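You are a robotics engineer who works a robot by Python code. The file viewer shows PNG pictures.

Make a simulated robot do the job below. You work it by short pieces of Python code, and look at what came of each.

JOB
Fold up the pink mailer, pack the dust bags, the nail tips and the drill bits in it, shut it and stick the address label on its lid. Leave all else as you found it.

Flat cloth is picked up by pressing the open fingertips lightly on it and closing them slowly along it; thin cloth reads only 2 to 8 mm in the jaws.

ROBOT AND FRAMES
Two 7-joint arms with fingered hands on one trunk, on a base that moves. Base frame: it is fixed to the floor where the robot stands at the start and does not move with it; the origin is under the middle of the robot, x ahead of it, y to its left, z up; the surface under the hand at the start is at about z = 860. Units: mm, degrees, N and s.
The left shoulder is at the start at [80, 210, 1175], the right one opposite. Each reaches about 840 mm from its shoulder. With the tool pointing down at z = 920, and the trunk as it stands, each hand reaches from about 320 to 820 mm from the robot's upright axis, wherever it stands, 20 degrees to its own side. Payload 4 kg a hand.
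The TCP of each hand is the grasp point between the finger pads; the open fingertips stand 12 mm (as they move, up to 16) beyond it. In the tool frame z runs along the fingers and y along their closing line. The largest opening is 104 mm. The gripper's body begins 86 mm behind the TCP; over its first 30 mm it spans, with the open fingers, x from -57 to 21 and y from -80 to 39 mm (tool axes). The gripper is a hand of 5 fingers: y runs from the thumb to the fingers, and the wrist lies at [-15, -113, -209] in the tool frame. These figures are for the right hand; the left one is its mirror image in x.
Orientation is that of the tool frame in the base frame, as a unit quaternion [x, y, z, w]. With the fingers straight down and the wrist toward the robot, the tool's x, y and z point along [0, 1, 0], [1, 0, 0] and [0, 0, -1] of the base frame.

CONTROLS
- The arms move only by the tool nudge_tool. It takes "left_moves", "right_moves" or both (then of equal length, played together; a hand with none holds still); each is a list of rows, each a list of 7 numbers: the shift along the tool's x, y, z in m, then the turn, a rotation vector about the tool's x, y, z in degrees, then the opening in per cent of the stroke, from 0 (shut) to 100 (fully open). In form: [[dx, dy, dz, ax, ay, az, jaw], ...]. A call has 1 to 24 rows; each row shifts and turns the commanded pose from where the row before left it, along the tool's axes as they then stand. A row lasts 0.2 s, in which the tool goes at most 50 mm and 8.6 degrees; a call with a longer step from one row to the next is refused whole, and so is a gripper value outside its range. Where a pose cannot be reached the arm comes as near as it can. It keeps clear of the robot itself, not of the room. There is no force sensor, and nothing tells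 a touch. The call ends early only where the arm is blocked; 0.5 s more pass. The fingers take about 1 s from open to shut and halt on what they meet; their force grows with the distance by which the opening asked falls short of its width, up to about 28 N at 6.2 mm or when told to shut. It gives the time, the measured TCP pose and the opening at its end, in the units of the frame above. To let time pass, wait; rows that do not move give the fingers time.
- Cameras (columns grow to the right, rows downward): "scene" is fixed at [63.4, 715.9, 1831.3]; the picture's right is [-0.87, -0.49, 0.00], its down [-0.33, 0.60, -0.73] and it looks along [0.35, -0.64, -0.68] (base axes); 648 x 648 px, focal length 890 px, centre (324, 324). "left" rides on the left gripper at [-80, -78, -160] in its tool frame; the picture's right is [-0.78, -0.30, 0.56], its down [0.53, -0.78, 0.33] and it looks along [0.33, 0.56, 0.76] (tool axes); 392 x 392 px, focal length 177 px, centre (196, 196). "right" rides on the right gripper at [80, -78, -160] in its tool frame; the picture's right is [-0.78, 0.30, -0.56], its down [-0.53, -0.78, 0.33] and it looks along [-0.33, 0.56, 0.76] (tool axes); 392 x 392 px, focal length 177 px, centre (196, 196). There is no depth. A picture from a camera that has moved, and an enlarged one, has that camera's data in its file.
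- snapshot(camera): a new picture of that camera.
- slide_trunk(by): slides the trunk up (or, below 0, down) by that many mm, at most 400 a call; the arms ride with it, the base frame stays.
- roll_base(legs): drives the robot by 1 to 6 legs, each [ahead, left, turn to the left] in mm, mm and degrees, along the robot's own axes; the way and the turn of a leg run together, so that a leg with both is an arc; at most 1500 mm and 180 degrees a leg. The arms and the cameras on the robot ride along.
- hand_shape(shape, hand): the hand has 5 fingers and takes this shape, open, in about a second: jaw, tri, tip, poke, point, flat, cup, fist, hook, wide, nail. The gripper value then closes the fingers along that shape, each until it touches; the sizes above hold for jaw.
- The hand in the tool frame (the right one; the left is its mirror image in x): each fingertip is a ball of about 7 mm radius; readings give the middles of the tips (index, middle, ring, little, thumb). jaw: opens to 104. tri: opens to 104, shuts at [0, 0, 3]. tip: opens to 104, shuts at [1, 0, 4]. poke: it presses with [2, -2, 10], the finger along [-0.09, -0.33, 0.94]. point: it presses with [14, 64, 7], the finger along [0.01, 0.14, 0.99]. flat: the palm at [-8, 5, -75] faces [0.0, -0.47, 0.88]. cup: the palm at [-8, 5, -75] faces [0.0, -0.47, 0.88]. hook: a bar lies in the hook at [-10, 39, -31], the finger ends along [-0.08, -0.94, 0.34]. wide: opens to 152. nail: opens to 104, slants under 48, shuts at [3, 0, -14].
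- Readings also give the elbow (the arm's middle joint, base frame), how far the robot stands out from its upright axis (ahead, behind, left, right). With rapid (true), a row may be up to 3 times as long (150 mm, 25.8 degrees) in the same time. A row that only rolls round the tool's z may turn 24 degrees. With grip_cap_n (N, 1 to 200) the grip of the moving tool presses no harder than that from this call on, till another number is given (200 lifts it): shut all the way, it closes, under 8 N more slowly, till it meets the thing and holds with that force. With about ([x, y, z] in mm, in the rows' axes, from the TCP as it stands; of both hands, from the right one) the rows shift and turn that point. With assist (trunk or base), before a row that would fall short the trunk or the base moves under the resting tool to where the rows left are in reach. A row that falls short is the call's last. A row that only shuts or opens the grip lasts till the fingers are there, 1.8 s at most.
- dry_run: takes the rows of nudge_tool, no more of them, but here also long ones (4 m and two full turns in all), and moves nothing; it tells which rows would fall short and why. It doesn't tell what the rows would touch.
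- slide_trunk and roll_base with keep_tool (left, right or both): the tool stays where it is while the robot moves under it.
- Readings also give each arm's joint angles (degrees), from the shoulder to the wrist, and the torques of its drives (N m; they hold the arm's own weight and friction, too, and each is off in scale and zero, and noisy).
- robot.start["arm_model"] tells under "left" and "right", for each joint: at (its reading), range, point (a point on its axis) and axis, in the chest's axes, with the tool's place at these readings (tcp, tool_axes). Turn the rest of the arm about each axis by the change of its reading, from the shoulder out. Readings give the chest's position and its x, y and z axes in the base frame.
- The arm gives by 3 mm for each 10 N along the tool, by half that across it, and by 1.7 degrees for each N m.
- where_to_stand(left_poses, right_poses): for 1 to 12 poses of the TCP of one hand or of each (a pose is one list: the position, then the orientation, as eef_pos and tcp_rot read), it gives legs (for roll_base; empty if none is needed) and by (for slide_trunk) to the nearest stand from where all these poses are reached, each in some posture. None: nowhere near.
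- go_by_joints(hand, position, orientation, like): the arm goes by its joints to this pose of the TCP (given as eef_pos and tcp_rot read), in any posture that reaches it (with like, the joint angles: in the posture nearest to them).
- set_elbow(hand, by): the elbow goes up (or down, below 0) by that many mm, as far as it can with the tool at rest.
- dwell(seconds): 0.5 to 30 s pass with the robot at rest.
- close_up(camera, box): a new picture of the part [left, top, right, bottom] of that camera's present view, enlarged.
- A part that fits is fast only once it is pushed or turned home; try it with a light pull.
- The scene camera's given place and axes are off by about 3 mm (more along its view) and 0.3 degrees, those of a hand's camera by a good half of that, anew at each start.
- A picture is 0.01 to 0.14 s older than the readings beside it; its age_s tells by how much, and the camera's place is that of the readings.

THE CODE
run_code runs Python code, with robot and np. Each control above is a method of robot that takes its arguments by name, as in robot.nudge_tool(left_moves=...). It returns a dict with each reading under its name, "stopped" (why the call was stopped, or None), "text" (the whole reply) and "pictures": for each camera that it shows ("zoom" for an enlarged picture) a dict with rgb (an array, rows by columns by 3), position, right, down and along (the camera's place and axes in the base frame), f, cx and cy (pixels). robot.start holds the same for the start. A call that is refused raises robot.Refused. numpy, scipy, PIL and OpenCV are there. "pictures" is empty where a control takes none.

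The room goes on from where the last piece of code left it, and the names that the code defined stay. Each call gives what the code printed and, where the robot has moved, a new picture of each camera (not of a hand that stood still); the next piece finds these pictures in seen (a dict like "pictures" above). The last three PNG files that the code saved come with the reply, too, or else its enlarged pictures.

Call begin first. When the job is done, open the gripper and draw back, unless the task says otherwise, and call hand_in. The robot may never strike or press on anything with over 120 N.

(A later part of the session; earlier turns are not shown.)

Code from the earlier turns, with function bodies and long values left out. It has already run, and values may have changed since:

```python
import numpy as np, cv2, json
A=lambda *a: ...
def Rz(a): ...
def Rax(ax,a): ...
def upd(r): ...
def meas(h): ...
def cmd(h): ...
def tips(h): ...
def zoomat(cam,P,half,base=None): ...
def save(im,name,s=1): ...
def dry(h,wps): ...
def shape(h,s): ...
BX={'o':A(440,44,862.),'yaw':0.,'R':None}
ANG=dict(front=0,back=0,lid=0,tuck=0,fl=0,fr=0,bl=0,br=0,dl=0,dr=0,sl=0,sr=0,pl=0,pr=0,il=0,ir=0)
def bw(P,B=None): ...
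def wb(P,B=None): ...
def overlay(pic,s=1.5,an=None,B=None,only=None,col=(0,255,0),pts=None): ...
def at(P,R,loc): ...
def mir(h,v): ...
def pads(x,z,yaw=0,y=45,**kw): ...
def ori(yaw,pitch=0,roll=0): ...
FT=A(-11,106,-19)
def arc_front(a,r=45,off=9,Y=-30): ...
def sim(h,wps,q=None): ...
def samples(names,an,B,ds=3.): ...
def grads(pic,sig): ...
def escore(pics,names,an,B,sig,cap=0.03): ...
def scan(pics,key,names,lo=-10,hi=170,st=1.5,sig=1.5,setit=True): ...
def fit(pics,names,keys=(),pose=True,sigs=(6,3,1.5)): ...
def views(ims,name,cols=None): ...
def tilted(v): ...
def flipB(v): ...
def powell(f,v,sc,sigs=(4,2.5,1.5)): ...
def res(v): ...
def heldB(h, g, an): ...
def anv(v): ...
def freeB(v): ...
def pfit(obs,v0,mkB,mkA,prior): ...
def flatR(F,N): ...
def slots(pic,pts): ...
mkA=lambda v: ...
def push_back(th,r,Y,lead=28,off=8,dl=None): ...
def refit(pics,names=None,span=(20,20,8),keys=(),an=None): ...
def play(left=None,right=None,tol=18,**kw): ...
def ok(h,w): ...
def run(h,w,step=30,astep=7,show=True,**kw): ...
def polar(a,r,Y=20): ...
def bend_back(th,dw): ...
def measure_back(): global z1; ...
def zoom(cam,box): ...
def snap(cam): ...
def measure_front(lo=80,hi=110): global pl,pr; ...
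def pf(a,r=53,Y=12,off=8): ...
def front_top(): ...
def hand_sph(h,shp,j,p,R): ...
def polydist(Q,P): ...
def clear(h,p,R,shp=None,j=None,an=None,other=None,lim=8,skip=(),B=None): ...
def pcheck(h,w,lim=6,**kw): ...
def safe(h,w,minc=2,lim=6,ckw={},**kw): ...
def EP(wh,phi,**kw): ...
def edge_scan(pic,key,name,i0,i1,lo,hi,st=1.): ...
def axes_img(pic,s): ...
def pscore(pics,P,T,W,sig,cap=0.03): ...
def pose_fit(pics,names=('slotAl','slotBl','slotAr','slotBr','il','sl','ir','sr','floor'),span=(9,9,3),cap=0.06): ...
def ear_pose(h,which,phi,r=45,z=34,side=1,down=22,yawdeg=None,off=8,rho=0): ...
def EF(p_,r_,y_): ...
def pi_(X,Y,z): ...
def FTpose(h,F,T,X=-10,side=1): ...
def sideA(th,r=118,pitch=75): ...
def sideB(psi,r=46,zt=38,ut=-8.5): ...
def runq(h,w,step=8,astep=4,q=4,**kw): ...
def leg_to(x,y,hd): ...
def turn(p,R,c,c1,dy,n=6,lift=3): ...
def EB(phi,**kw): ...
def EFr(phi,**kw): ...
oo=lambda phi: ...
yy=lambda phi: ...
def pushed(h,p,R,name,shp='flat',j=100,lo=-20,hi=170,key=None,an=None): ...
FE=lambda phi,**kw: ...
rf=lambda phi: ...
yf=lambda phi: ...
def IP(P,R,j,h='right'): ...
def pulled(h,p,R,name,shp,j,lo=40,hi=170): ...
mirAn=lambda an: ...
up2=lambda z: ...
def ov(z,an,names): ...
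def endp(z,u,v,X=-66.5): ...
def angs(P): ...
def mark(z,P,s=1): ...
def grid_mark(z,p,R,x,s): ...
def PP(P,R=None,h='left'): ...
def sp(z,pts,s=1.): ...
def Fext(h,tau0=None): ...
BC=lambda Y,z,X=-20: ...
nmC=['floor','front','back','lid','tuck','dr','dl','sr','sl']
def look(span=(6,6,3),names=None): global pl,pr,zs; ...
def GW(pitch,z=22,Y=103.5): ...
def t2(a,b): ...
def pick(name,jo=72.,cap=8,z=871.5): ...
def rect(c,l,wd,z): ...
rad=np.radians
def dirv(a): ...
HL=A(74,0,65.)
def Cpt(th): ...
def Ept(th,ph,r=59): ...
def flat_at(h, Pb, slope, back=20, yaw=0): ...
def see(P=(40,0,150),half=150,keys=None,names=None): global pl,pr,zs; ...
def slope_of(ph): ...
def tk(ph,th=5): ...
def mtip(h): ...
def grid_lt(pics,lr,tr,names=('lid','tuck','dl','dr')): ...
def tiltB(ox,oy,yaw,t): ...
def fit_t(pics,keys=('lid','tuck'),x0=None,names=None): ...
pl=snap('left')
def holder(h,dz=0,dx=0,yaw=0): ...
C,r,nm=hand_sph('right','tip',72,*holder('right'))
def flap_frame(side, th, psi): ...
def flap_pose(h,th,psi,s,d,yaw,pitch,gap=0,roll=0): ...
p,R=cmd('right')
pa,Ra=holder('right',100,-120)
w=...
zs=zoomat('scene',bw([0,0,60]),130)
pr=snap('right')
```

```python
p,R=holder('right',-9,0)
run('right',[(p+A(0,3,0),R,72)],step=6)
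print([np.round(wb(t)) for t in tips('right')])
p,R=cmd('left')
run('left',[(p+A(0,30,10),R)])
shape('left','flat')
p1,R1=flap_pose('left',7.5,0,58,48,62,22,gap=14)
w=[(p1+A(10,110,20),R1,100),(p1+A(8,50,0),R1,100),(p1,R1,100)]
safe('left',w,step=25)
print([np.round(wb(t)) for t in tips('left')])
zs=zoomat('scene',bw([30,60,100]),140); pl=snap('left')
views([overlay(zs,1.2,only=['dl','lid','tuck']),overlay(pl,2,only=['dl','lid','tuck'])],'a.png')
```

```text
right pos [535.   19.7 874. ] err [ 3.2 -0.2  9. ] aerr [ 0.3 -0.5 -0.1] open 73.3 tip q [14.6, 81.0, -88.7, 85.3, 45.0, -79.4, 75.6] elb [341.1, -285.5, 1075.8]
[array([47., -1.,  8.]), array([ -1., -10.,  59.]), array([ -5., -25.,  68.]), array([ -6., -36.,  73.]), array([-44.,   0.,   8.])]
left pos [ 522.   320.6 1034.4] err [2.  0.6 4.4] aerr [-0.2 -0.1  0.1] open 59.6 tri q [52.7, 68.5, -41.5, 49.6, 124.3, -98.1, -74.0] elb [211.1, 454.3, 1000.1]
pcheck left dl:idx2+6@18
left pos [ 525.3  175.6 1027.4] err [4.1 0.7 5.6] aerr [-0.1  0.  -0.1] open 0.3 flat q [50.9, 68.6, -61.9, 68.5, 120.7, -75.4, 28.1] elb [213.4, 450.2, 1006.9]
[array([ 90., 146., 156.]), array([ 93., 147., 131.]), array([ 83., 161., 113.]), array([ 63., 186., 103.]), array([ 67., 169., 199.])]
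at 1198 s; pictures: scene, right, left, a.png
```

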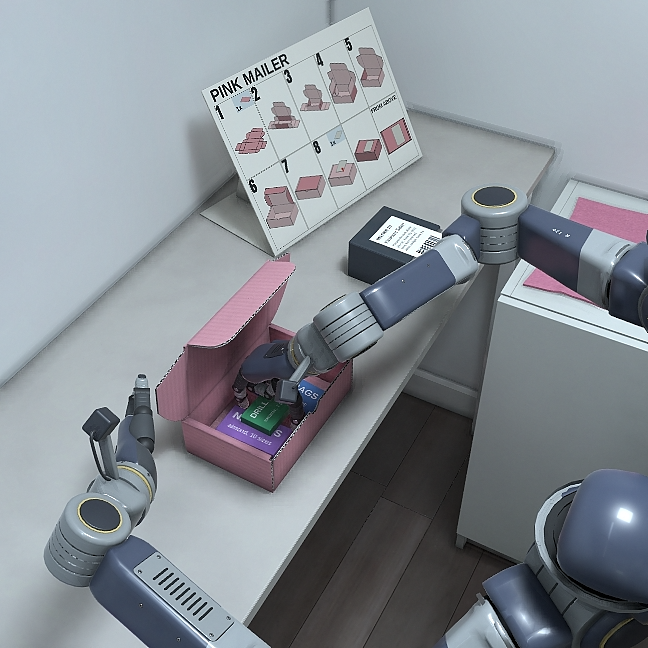

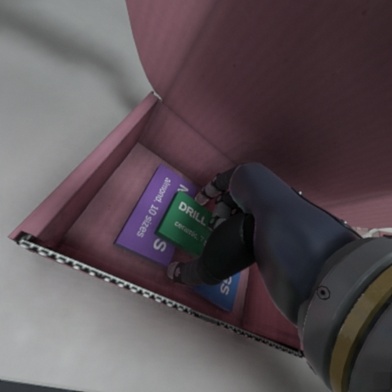

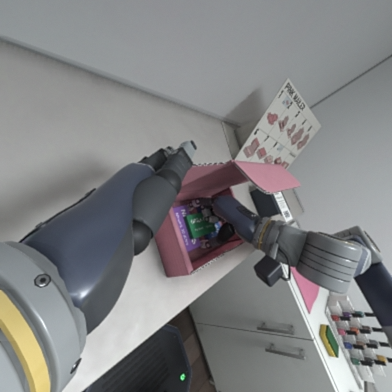

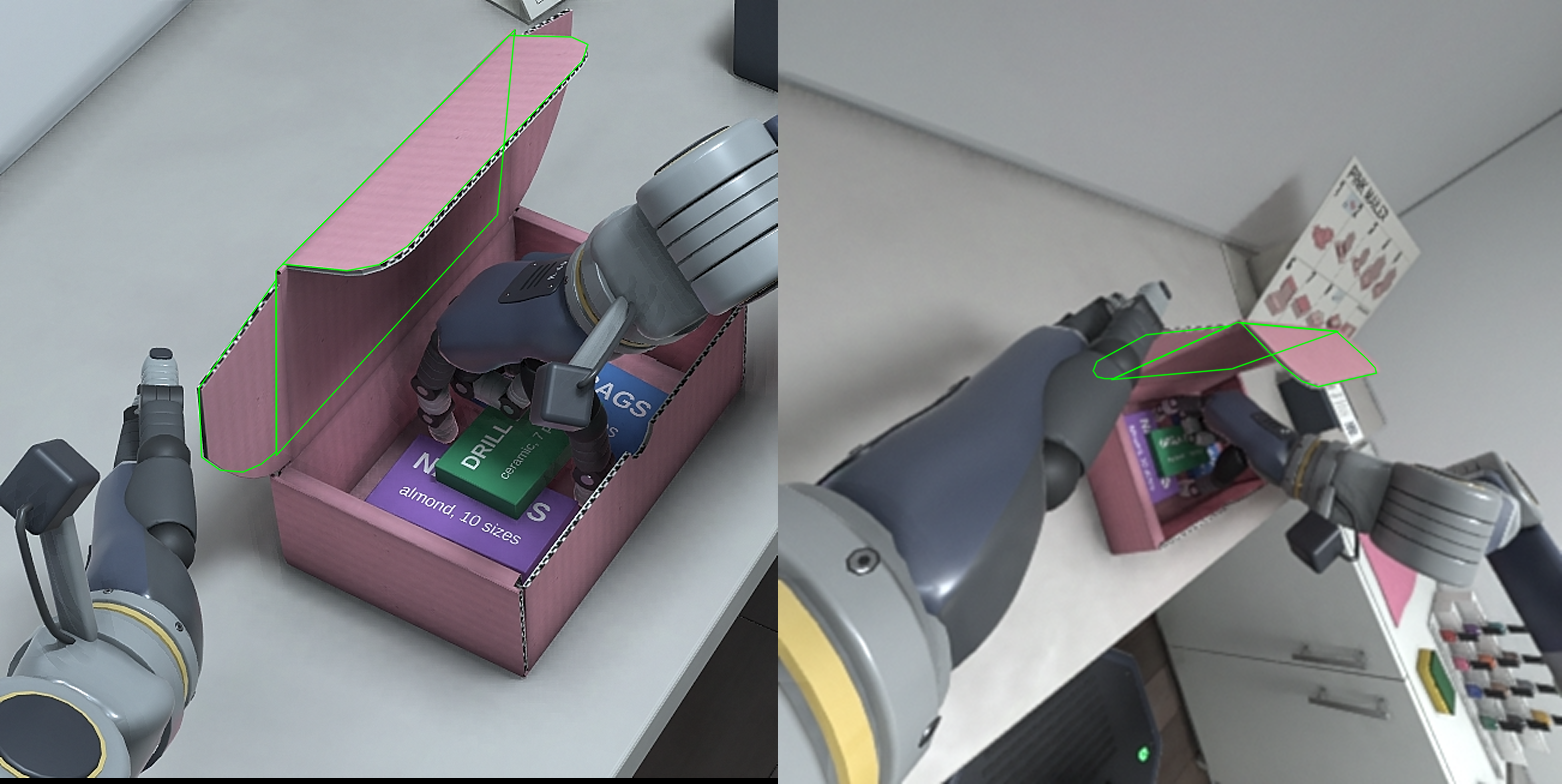

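```python
OFF={'left':A(-4,-.7,-5.5),'right':A(-2,1.5,.5)}
def fp(h,psi,th=9,s=54,d0=49,yaw=62,pitch=22,gap=0):
    d=d0-7.5*rad(max(psi-25,0))
    p,R=flap_pose(h,th,psi,s,d,yaw,pitch,gap); return p+OFF[h],R
run('left',[fp('left',ps) for ps in range(-5,56,6)],step=5)
print([np.round(wb(t)) for t in tips('left')])
zs=zoomat('scene',bw([30,30,100]),150); pl=snap('left'); pr=snap('right')
def grid2(pics,k1,r1,k2,r2,names=('lid','tuck','dl','dr'),sg=2.5):
    best=max((escore(pics,list(names),{**ANG,k1:a,k2:b},BX,sg),a,b) for a in r1 for b in r2)
    ANG[k1],ANG[k2]=best[1:]; print('grid',np.round(best,2))
grid2([zs,pl,pr],'lid',np.arange(4,32,2.),'dl',np.arange(0,80,4.))
fit([zs,pl,pr],nmC,keys=('lid','dl'),sigs=(2.5,1.5))
views([overlay(zs,1.2,only=['dl','lid','tuck','sl']),overlay(pl,2,only=['dl','lid','tuck','sl'])],'a.png')
```

```text
left pos [ 465.1  160.7 1009.1] err [3.  0.6 4.9] aerr [-0.1 -0.4  0.8] open 0.3 flat q [61.5, 62.1, -66.9, 86.3, 117.2, -70.8, 33.4] elb [162.0, 465.0, 977.3]
[array([ 33., 134., 140.]), array([ 36., 134., 114.]), array([ 24., 146.,  95.]), array([  3., 171.,  85.]), array([  6., 154., 181.])]
grid [ 0.5 18.  48. ]
fit [531.   19.5 862. ] -0.8 {'lid': 17.3, 'dl': 49.1} 0.49
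at 1203 s; pictures: scene, left, a.png
```

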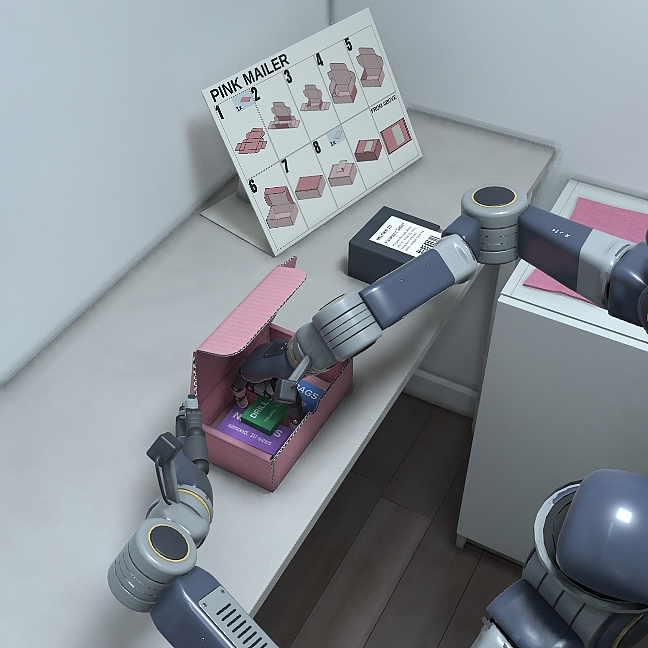

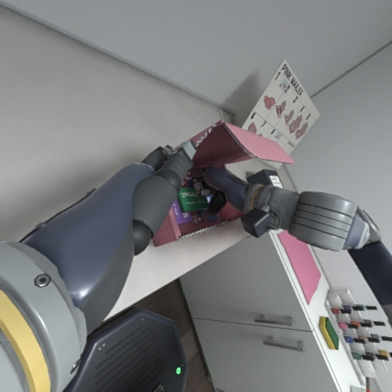

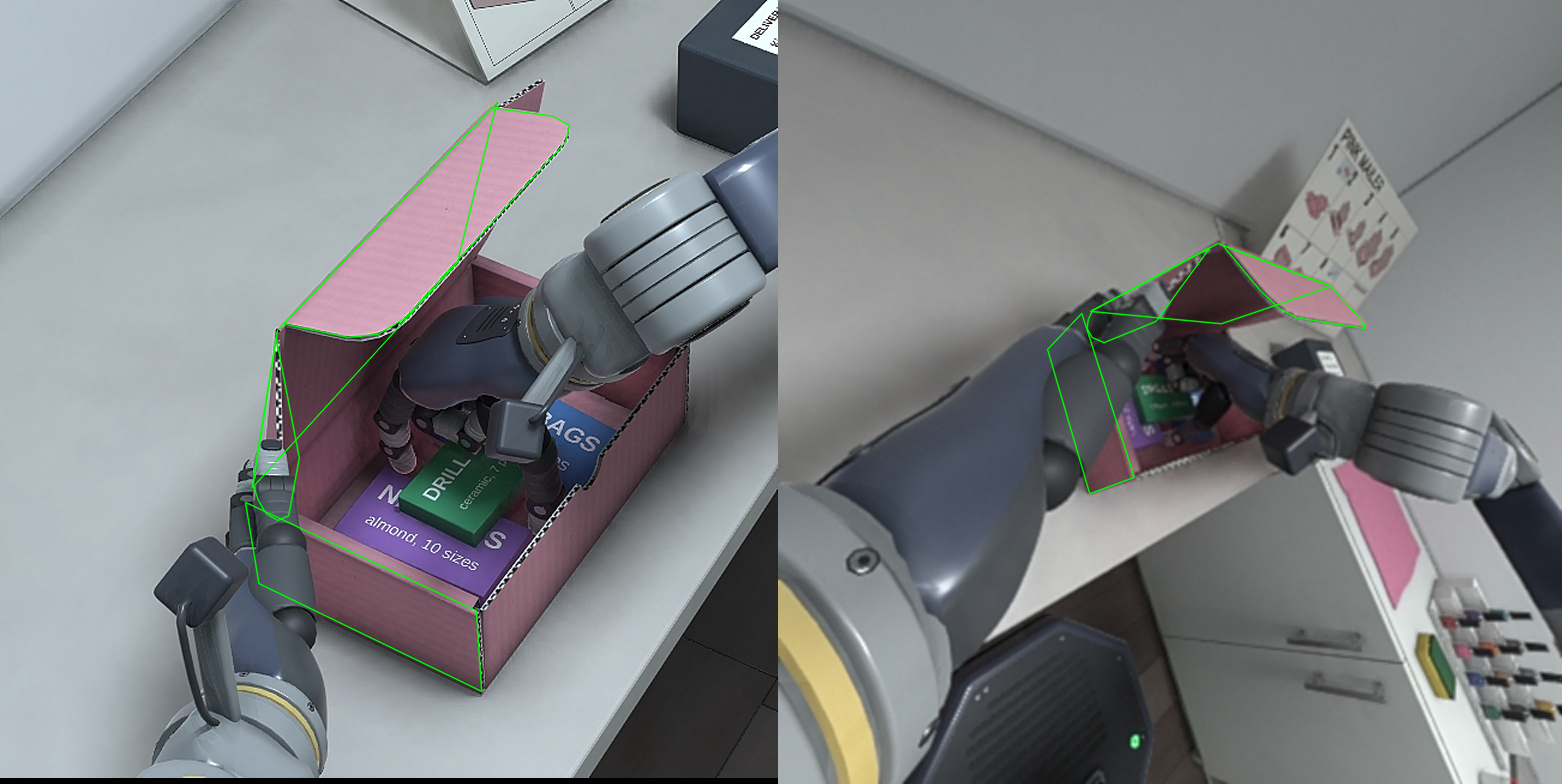

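```python
run('left',[fp('left',ps,th=10) for ps in range(58,99,5)],step=5)
print([np.round(wb(t)) for t in tips('left')])
zs=zoomat('scene',bw([30,30,100]),150); pl=snap('left'); pr=snap('right')
grid2([zs,pl,pr],'lid',np.arange(4,32,2.),'dl',np.arange(70,110,3.))
fit([zs,pl,pr],nmC,keys=('lid','dl'),sigs=(2.5,1.5))
print(pushed('left',*meas('left'),'dl'))
views([overlay(zs,1.2,only=['dl','lid','tuck','sl']),overlay(pl,2,only=['dl','lid','tuck','sl'])],'a.png')
```

```text
left pos [ 453.3  129.  1006.4] err [ 2.  -0.7  4.3] aerr [-0.1 -0.3  0.7] open 95.9 flat q [61.0, 60.2, -68.6, 92.0, 113.7, -66.6, 37.8] elb [161.4, 460.0, 969.7]
[array([ 19., 100., 136.]), array([ 24., 102., 111.]), array([ 14., 115.,  93.]), array([ -7., 140.,  82.]), array([ -4., 123., 179.])]
grid [  0.6  14.  100. ]
fit [529.6  19.7 862. ] -1.0 {'lid': 14.2, 'dl': 99.2} 0.47
(100.5, 'idxtip')
at 1206 s; pictures: scene, right, left, a.png
```

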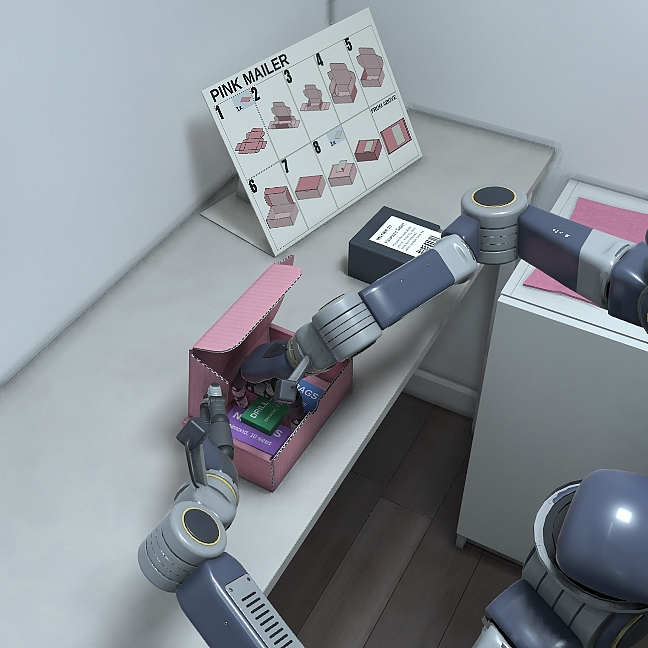

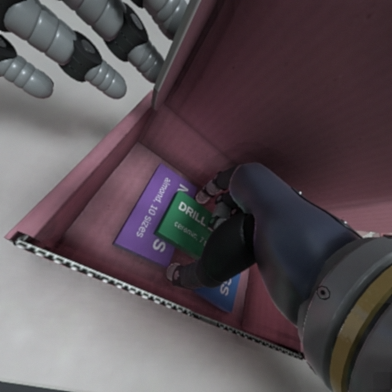

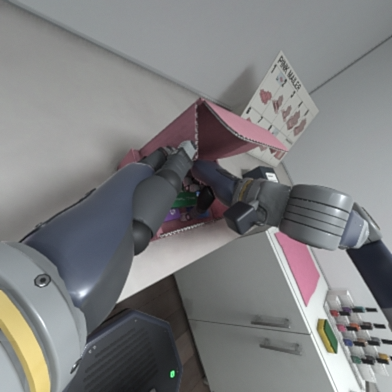

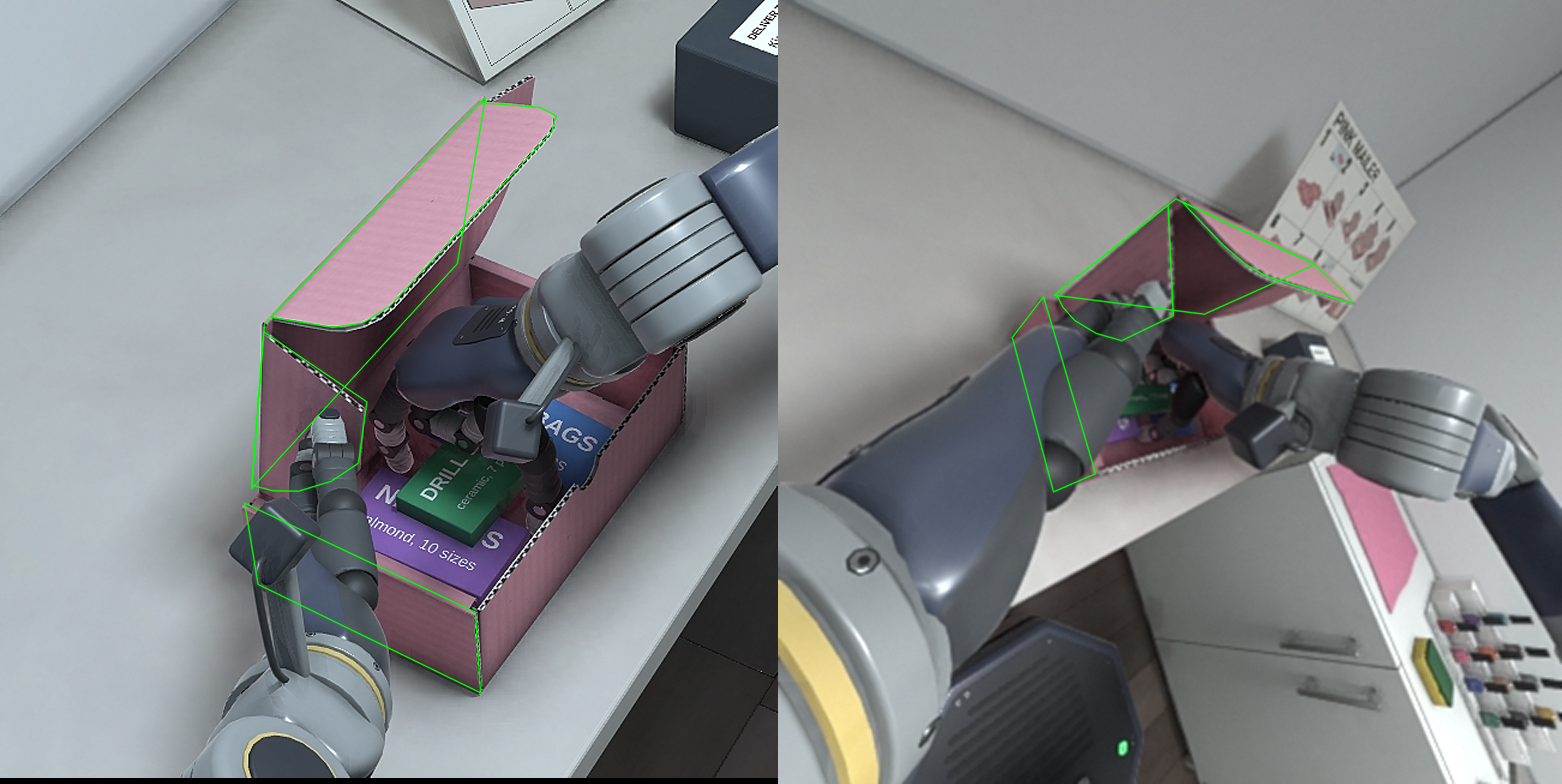

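```python
run('left',[fp('left',ps,th=10) for ps in (88,76,64,52)],step=7)
p,R=cmd('left')
run('left',[(p+A(-20,60,15),R)])
w=[holder('right',22,0)+(72,),holder('right',50,-4)+(72,),holder('right',72,-25)+(72,),holder('right',78,-60)+(72,),holder('right',100,-120)+(72,)]
p,R=cmd('right')
safe('right',[(p+A(0,0,22),R,72)]+w[1:],step=15,minc=-20)
pe=bw([-110,-190,140]); run('right',[(pe,ori(25,10),72)])
zs=zoomat('scene',bw([30,0,100]),160); pl=snap('left'); pr=snap('right')
grid2([zs,pl,pr],'lid',np.arange(4,32,2.),'dl',np.arange(50,90,3.))
fit([zs,pl,pr],nmC,keys=('lid','dl','tuck','dr'),sigs=(2.5,1.5))
views([overlay(zs,1.2),overlay(pr,2)],'a.png')
```

```text
left pos [ 459.8  160.3 1008.7] err [-0.5 -1.4  4.9] aerr [-0.1 -0.3  0.1] open 95.9 flat q [62.0, 61.7, -66.9, 86.9, 117.3, -71.4, 33.4] elb [158.0, 469.8, 975.4]
left pos [ 439.4  221.2 1024.1] err [-0.9 -0.5  5.3] aerr [-0.1 -0.3  0.1] open 95.9 flat q [68.9, 63.2, -64.2, 84.7, 121.6, -80.2, 30.1] elb [129.8, 478.9, 979.9]
pcheck right floor:idxtip+2@0 table:idxtip+4@0
right pos [410.2  18.2 973.7] err [ 0.7 -0.6 -0.3] aerr [ 0.1 -0.2  0. ] open 71.9 tip q [15.6, 94.4, -78.8, 109.7, 60.1, -101.1, 89.8] elb [340.3, -291.4, 1139.1]
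right pos [ 419.5 -169.7 1001.6] err [ 3.2 -1.4 -0.4] aerr [0.1 0.2 0.1] open 71.9 tip q [70.9, 79.4, -67.5, 124.1, 73.1, -72.0, 26.1] elb [137.1, -474.2, 1065.6]
grid [ 0.7 10.  62. ]
fit [529.9  19.5 862. ] -1.0 {'lid': 10.6, 'dl': 62.1, 'tuck': 63.6, 'dr': 3.9} 0.71
at 1215 s; pictures: scene, right, left, a.png
```

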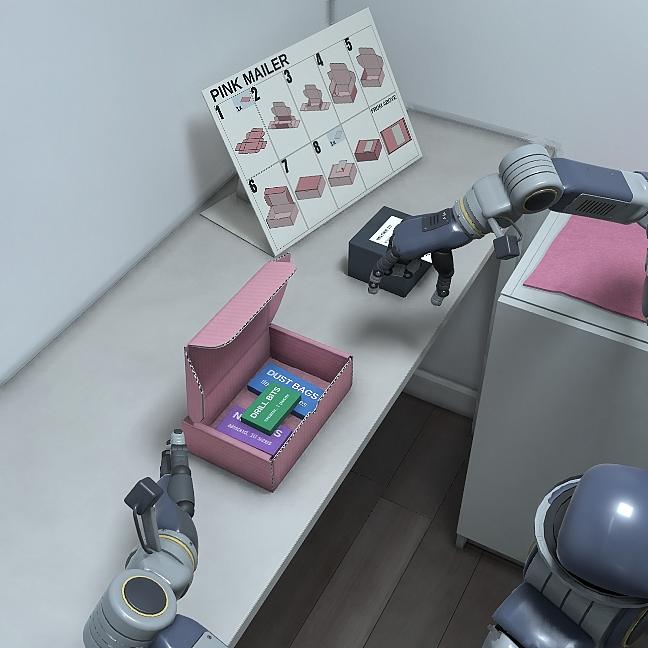

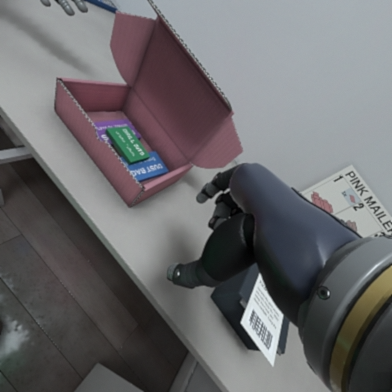

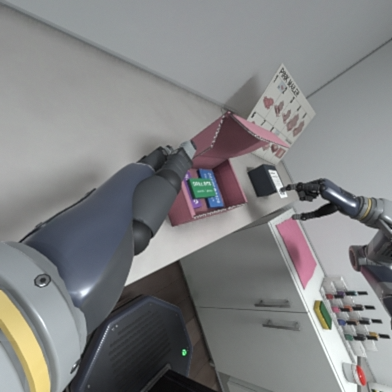

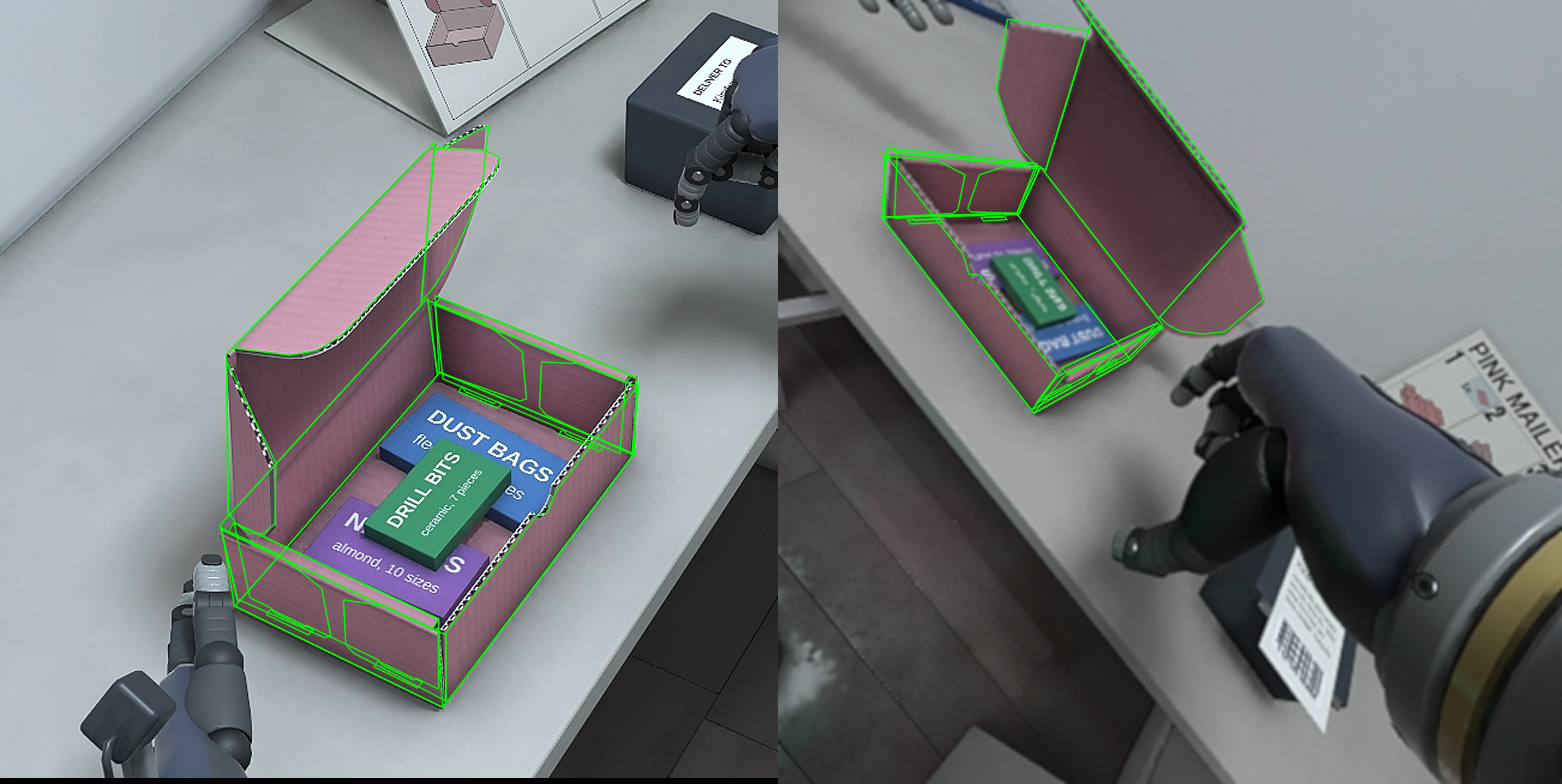

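```python
BX['o'][0]=531.0
p,R=cmd('left')
run('left',[(p+A(-40,20,30),R)])
shape('left','tip')
OL=A(-2,1,-3)
def hl(dz,dx): 
    p,R=holder('left',dz,dx); return p+OL,R,72
w=[(bw([-130,120,130]),ori(-20,5),72),hl(100,-120),hl(78,-60),hl(72,-22),hl(50,0),hl(22,0)]
safe('left',w,step=25)
print([np.round(wb(t)) for t in tips('left')])
p,R=cmd('right')
run('right',[(p+A(0,-30,45),R)])
shape('right','flat')
p1,R1=fp('right',2,th=7.5,gap=14)
w=[(p1+A(-30,-90,30),R1,100),(p1+A(8,-60,10),R1,100),(p1,R1,100)]
safe('right',w,step=25)
print([np.round(wb(t)) for t in tips('right')])
zs=zoomat('scene',bw([20,-20,100]),160); pl=snap('left'); pr=snap('right')
views([overlay(pl,2,only=['dr','lid','floor']),overlay(pr,2,only=['dr','lid','tuck'])],'a.png')
```

```text
left pos [ 399.2  242.6 1054.8] err [-1.1  0.9  6. ] aerr [-0.2 -0.1  0.1] open 95.9 flat q [75.7, 64.6, -61.1, 90.5, 124.9, -84.9, 34.4] elb [101.9, 491.0, 982.8]
left pos [531.2  16.6 899.6] err [ 2.3 -0.9  6.6] aerr [0.  0.  0.2] open 75.7 tip q [14.6, 92.2, -94.7, 86.7, 56.3, -74.7, 77.1] elb [337.9, 322.9, 1135.8]
[array([44., -3., 34.]), array([-4.,  7., 85.]), array([-7., 21., 92.]), array([-7., 33., 99.]), array([-45.,  -3.,  35.])]
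right pos [ 419.9 -196.6 1047.4] err [3.6 1.7 0.4] aerr [0.2 0.1 0. ] open 71.9 tip q [72.2, 85.0, -57.0, 118.9, 84.7, -77.4, 21.0] elb [136.5, -479.7, 1083.3]
pcheck right dr:idx2+5@16
right pos [ 514.2 -137.7 1019.5] err [ 2.6 -2.5  1.3] aerr [ 0.1 -0.1  0.2] open 96.0 flat q [54.7, 64.4, -60.2, 75.5, 115.8, -74.1, 32.3] elb [200.0, -418.6, 981.7]
[array([  84., -148.,  148.]), array([  89., -148.,  123.]), array([  78., -163.,  108.]), array([  59., -188.,   95.]), array([  62., -171.,  192.])]
at 1230 s; pictures: scene, right, left, a.png
```

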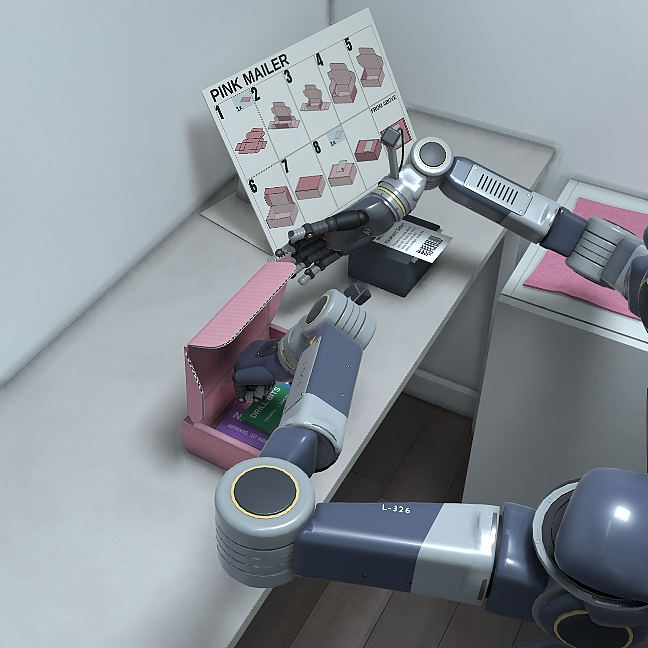

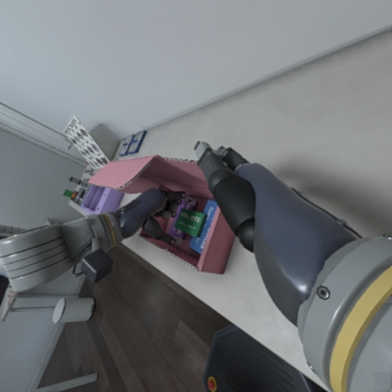

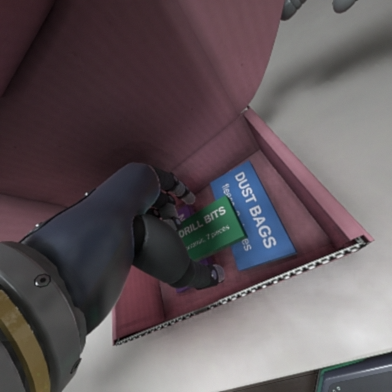

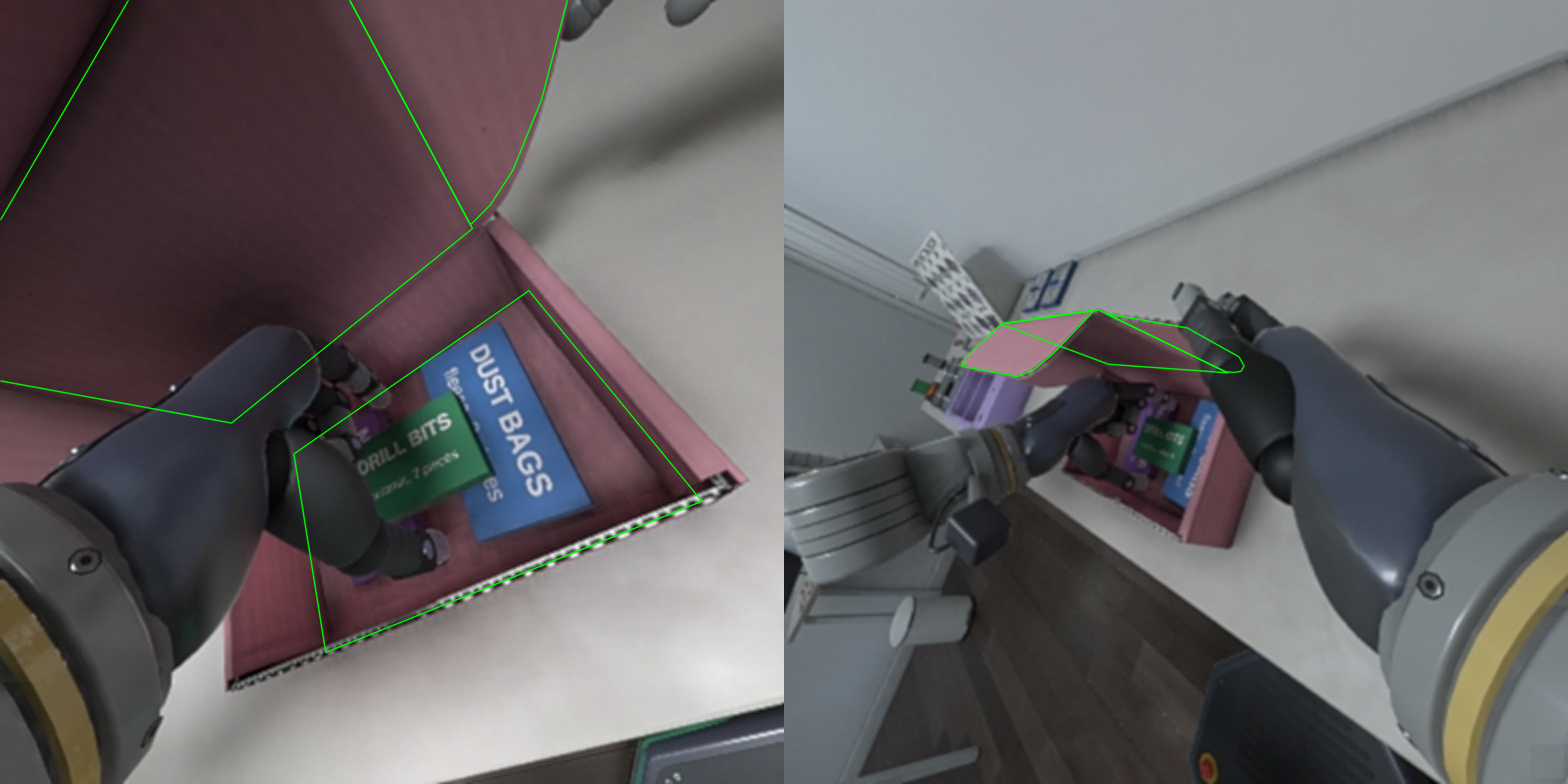

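```python
p,R=cmd('left')
run('left',[(p+A(1,0,-33),R,72)],step=6)
print([np.round(wb(t)) for t in tips('left')])
run('right',[fp('right',ps) for ps in range(-3,58,6)],step=5)
print([np.round(wb(t)) for t in tips('right')])
zs=zoomat('scene',bw([30,-30,100]),150); pl=snap('left'); pr=snap('right')
grid2([zs,pl,pr],'lid',np.arange(4,32,2.),'dr',np.arange(30,80,4.))
fit([zs,pl,pr],nmC,keys=('lid','dr'),sigs=(2.5,1.5),pose=False)
views([overlay(pl,2,only=['dr','lid','floor']),overlay(pr,2,only=['dr','lid','tuck'])],'a.png')
```

```text
left pos [532.7  14.4 873.1] err [ 2.8 -3.1 13.1] aerr [-0.2 -0.2  0.2] open 74.8 tip q [14.1, 89.0, -97.3, 85.6, 52.8, -72.1, 78.7] elb [339.2, 320.8, 1122.4]
[array([46., -5.,  7.]), array([-3.,  5., 58.]), array([-5., 19., 66.]), array([-6., 31., 72.]), array([-45.,  -5.,   8.])]
right pos [ 460.6 -119.2 1011.4] err [ 3.2 -3.1  1.3] aerr [-0.1 -0.1 -0.4] open 96.0 flat q [62.9, 58.9, -64.2, 90.7, 112.2, -70.9, 38.4] elb [160.9, -424.3, 956.7]
[array([  35., -135.,  143.]), array([  38., -134.,  116.]), array([  24., -146.,  100.]), array([   5., -171.,   87.]), array([   7., -154.,  184.])]
grid [ 0.5 16.  46. ]
fit [531.   19.5 862. ] -1.0 {'lid': 16.0, 'dr': 46.9} 0.42
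at 1236 s; pictures: scene, right, left, a.png
```

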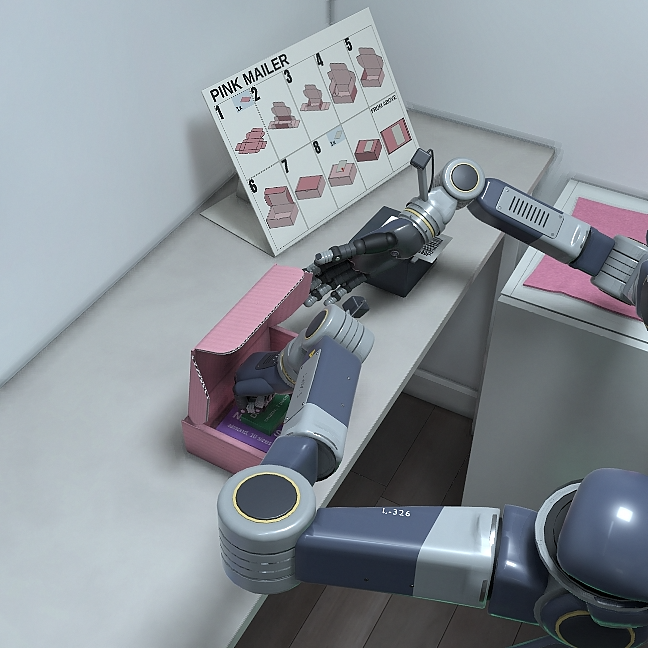

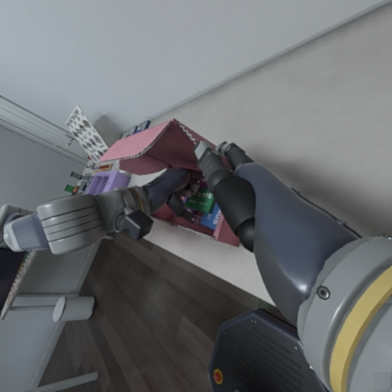

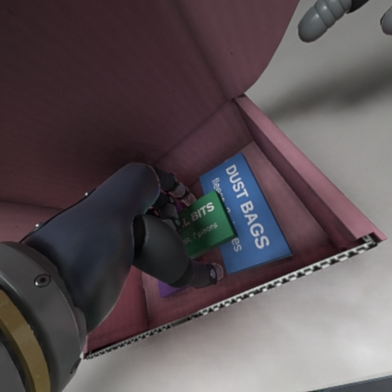

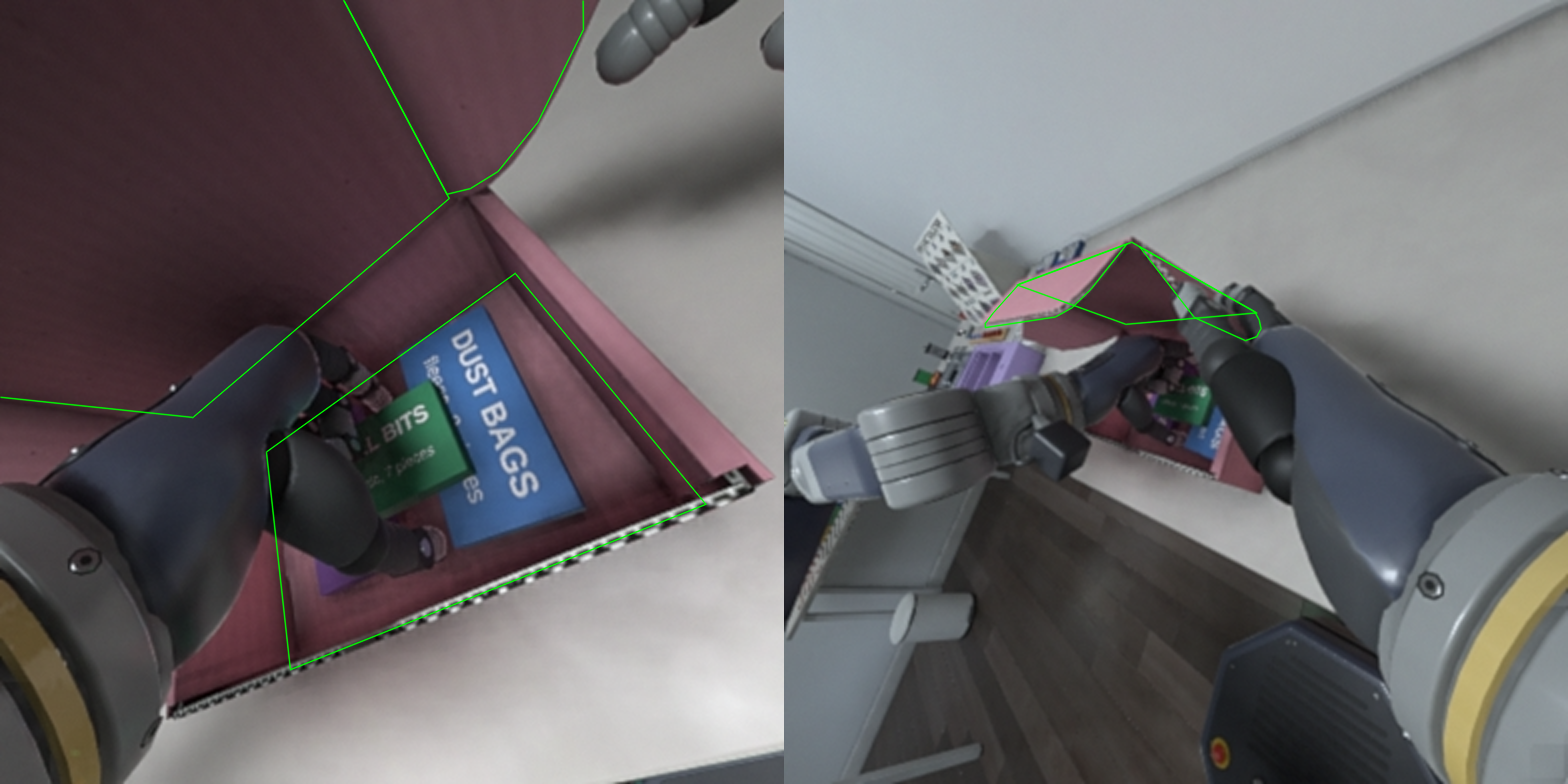

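```python
OFF['right']=A(-3,3,-1)
run('right',[fp('right',ps,th=10) for ps in range(58,99,5)],step=5)
print([np.round(wb(t)) for t in tips('right')])
zs=zoomat('scene',bw([30,-30,100]),150); pl=snap('left'); pr=snap('right')
grid2([zs,pl,pr],'lid',np.arange(4,32,2.),'dr',np.arange(70,110,3.))
fit([zs,pl,pr],nmC,keys=('lid','dr'),sigs=(2.5,1.5),pose=False)
print(pushed('right',*meas('right'),'dr'))
views([overlay(pl,2,only=['dr','lid','floor']),overlay(pr,2,only=['dr','lid','tuck'])],'a.png')
```

```text
right pos [ 450.1  -87.5 1006. ] err [ 1.2 -1.7 -0.6] aerr [-0.1 -0.2 -0.3] open 96.0 flat q [61.8, 56.8, -66.0, 95.5, 108.4, -67.1, 42.2] elb [156.4, -417.2, 951.2]
[array([  19., -101.,  134.]), array([  22., -101.,  110.]), array([  13., -115.,   94.]), array([  -6., -139.,   82.]), array([  -4., -122.,  179.])]
grid [  0.5  16.  100. ]
fit [531.   19.5 862. ] -1.0 {'lid': 15.3, 'dr': 99.6} 0.4
(101.0, 'idxtip')
at 1238 s; pictures: scene, right, a.png
```

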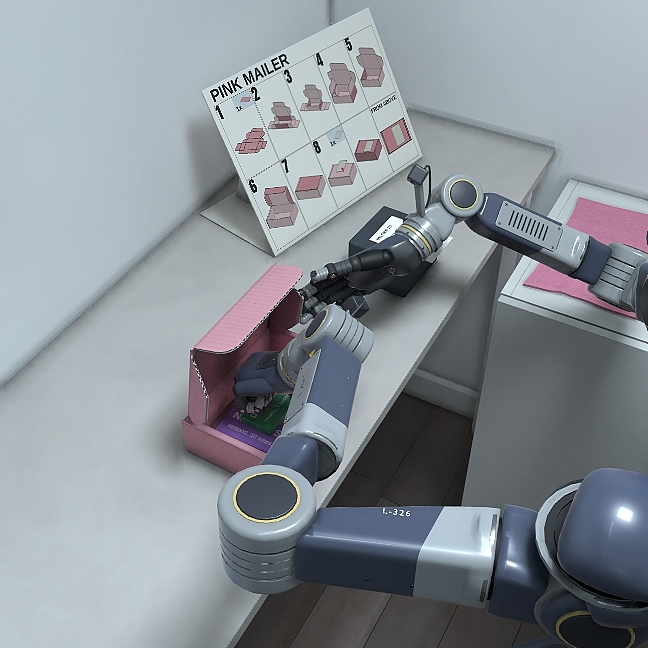

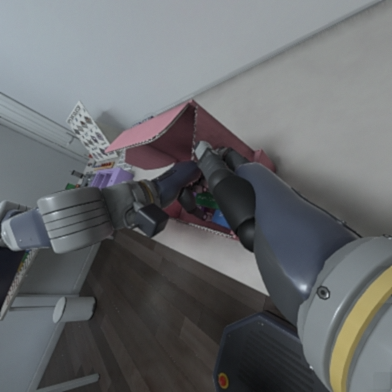

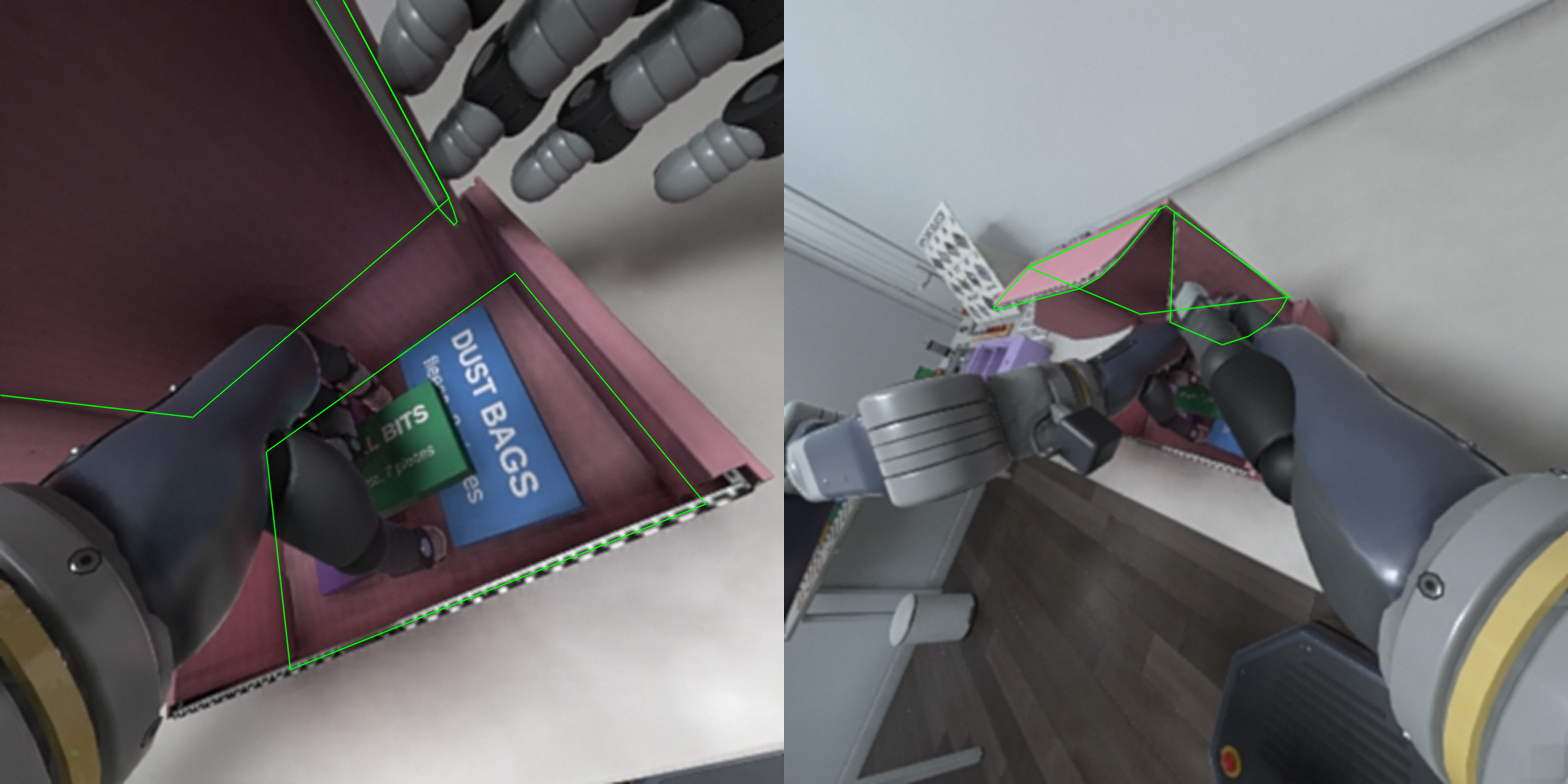

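```python
run('right',[fp('right',ps,th=10) for ps in (88,76,64,52)],step=7)
p,R=cmd('right')
run('right',[(p+A(-10,-35,25),R)])
p,R=cmd('left')
safe('left',[(p+A(0,0,26),R,72),hl(48,-4),hl(70,-25),hl(76,-60),hl(100,-120),(bw([-130,130,140]),ori(-25,10),72)],step=15,minc=-20)
shape('left','flat')
ANG['lid']=11;ANG['dr']=62
p,R=fp('left',52,th=10)
safe('left',[(p+A(-40,60,40),R,100),(p+A(-10,35,25),R,100)])
zs=zoomat('scene',bw([30,0,100]),160); pl=snap('left'); pr=snap('right')
fit([zs,pl,pr],nmC,keys=('lid','dl','tuck','dr'),sigs=(4,2.5,1.5))
views([overlay(pl,2),overlay(pr,2)],'a.png'); save(overlay(zs,1.2),'b.png')
```

```text
right pos [ 459.4 -117.  1008.8] err [1.6 0.8 0.5] aerr [ 0.  -0.1  0.1] open 0.3 flat q [62.5, 57.8, -63.4, 90.6, 111.3, -71.9, 38.2] elb [161.8, -419.2, 955.7]
right pos [ 449.4 -151.  1034.2] err [1.6 1.8 0.9] aerr [ 0.1 -0.1 -0. ] open 0.3 flat q [65.8, 61.4, -60.7, 89.6, 115.8, -76.6, 38.3] elb [148.5, -433.0, 969.6]
pcheck left floor:idxtip-1@0 table:idxtip+1@0 front:thtip+5@4
left pos [ 406.9  152.9 1009.6] err [3.6 1.1 7.6] aerr [-0.3 -0.1 -0. ] open 77.8 tip q [63.2, 94.2, -71.4, 126.7, 73.5, -66.1, 43.8] elb [170.7, 503.4, 1137.4]
left pos [ 450.3  197.2 1033.6] err [-1.4  0.7  4.8] aerr [-0.1 -0.2  0. ] open 0.0 flat q [66.3, 67.0, -66.8, 85.4, 124.0, -75.0, 31.8] elb [145.0, 486.1, 995.7]
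fit [529.2  20.1 862. ] -0.5 {'lid': 10.6, 'dl': 62.8, 'tuck': 62.6, 'dr': 68.7} 0.64
at 1253 s; pictures: scene, right, left, a.png, b.png
```

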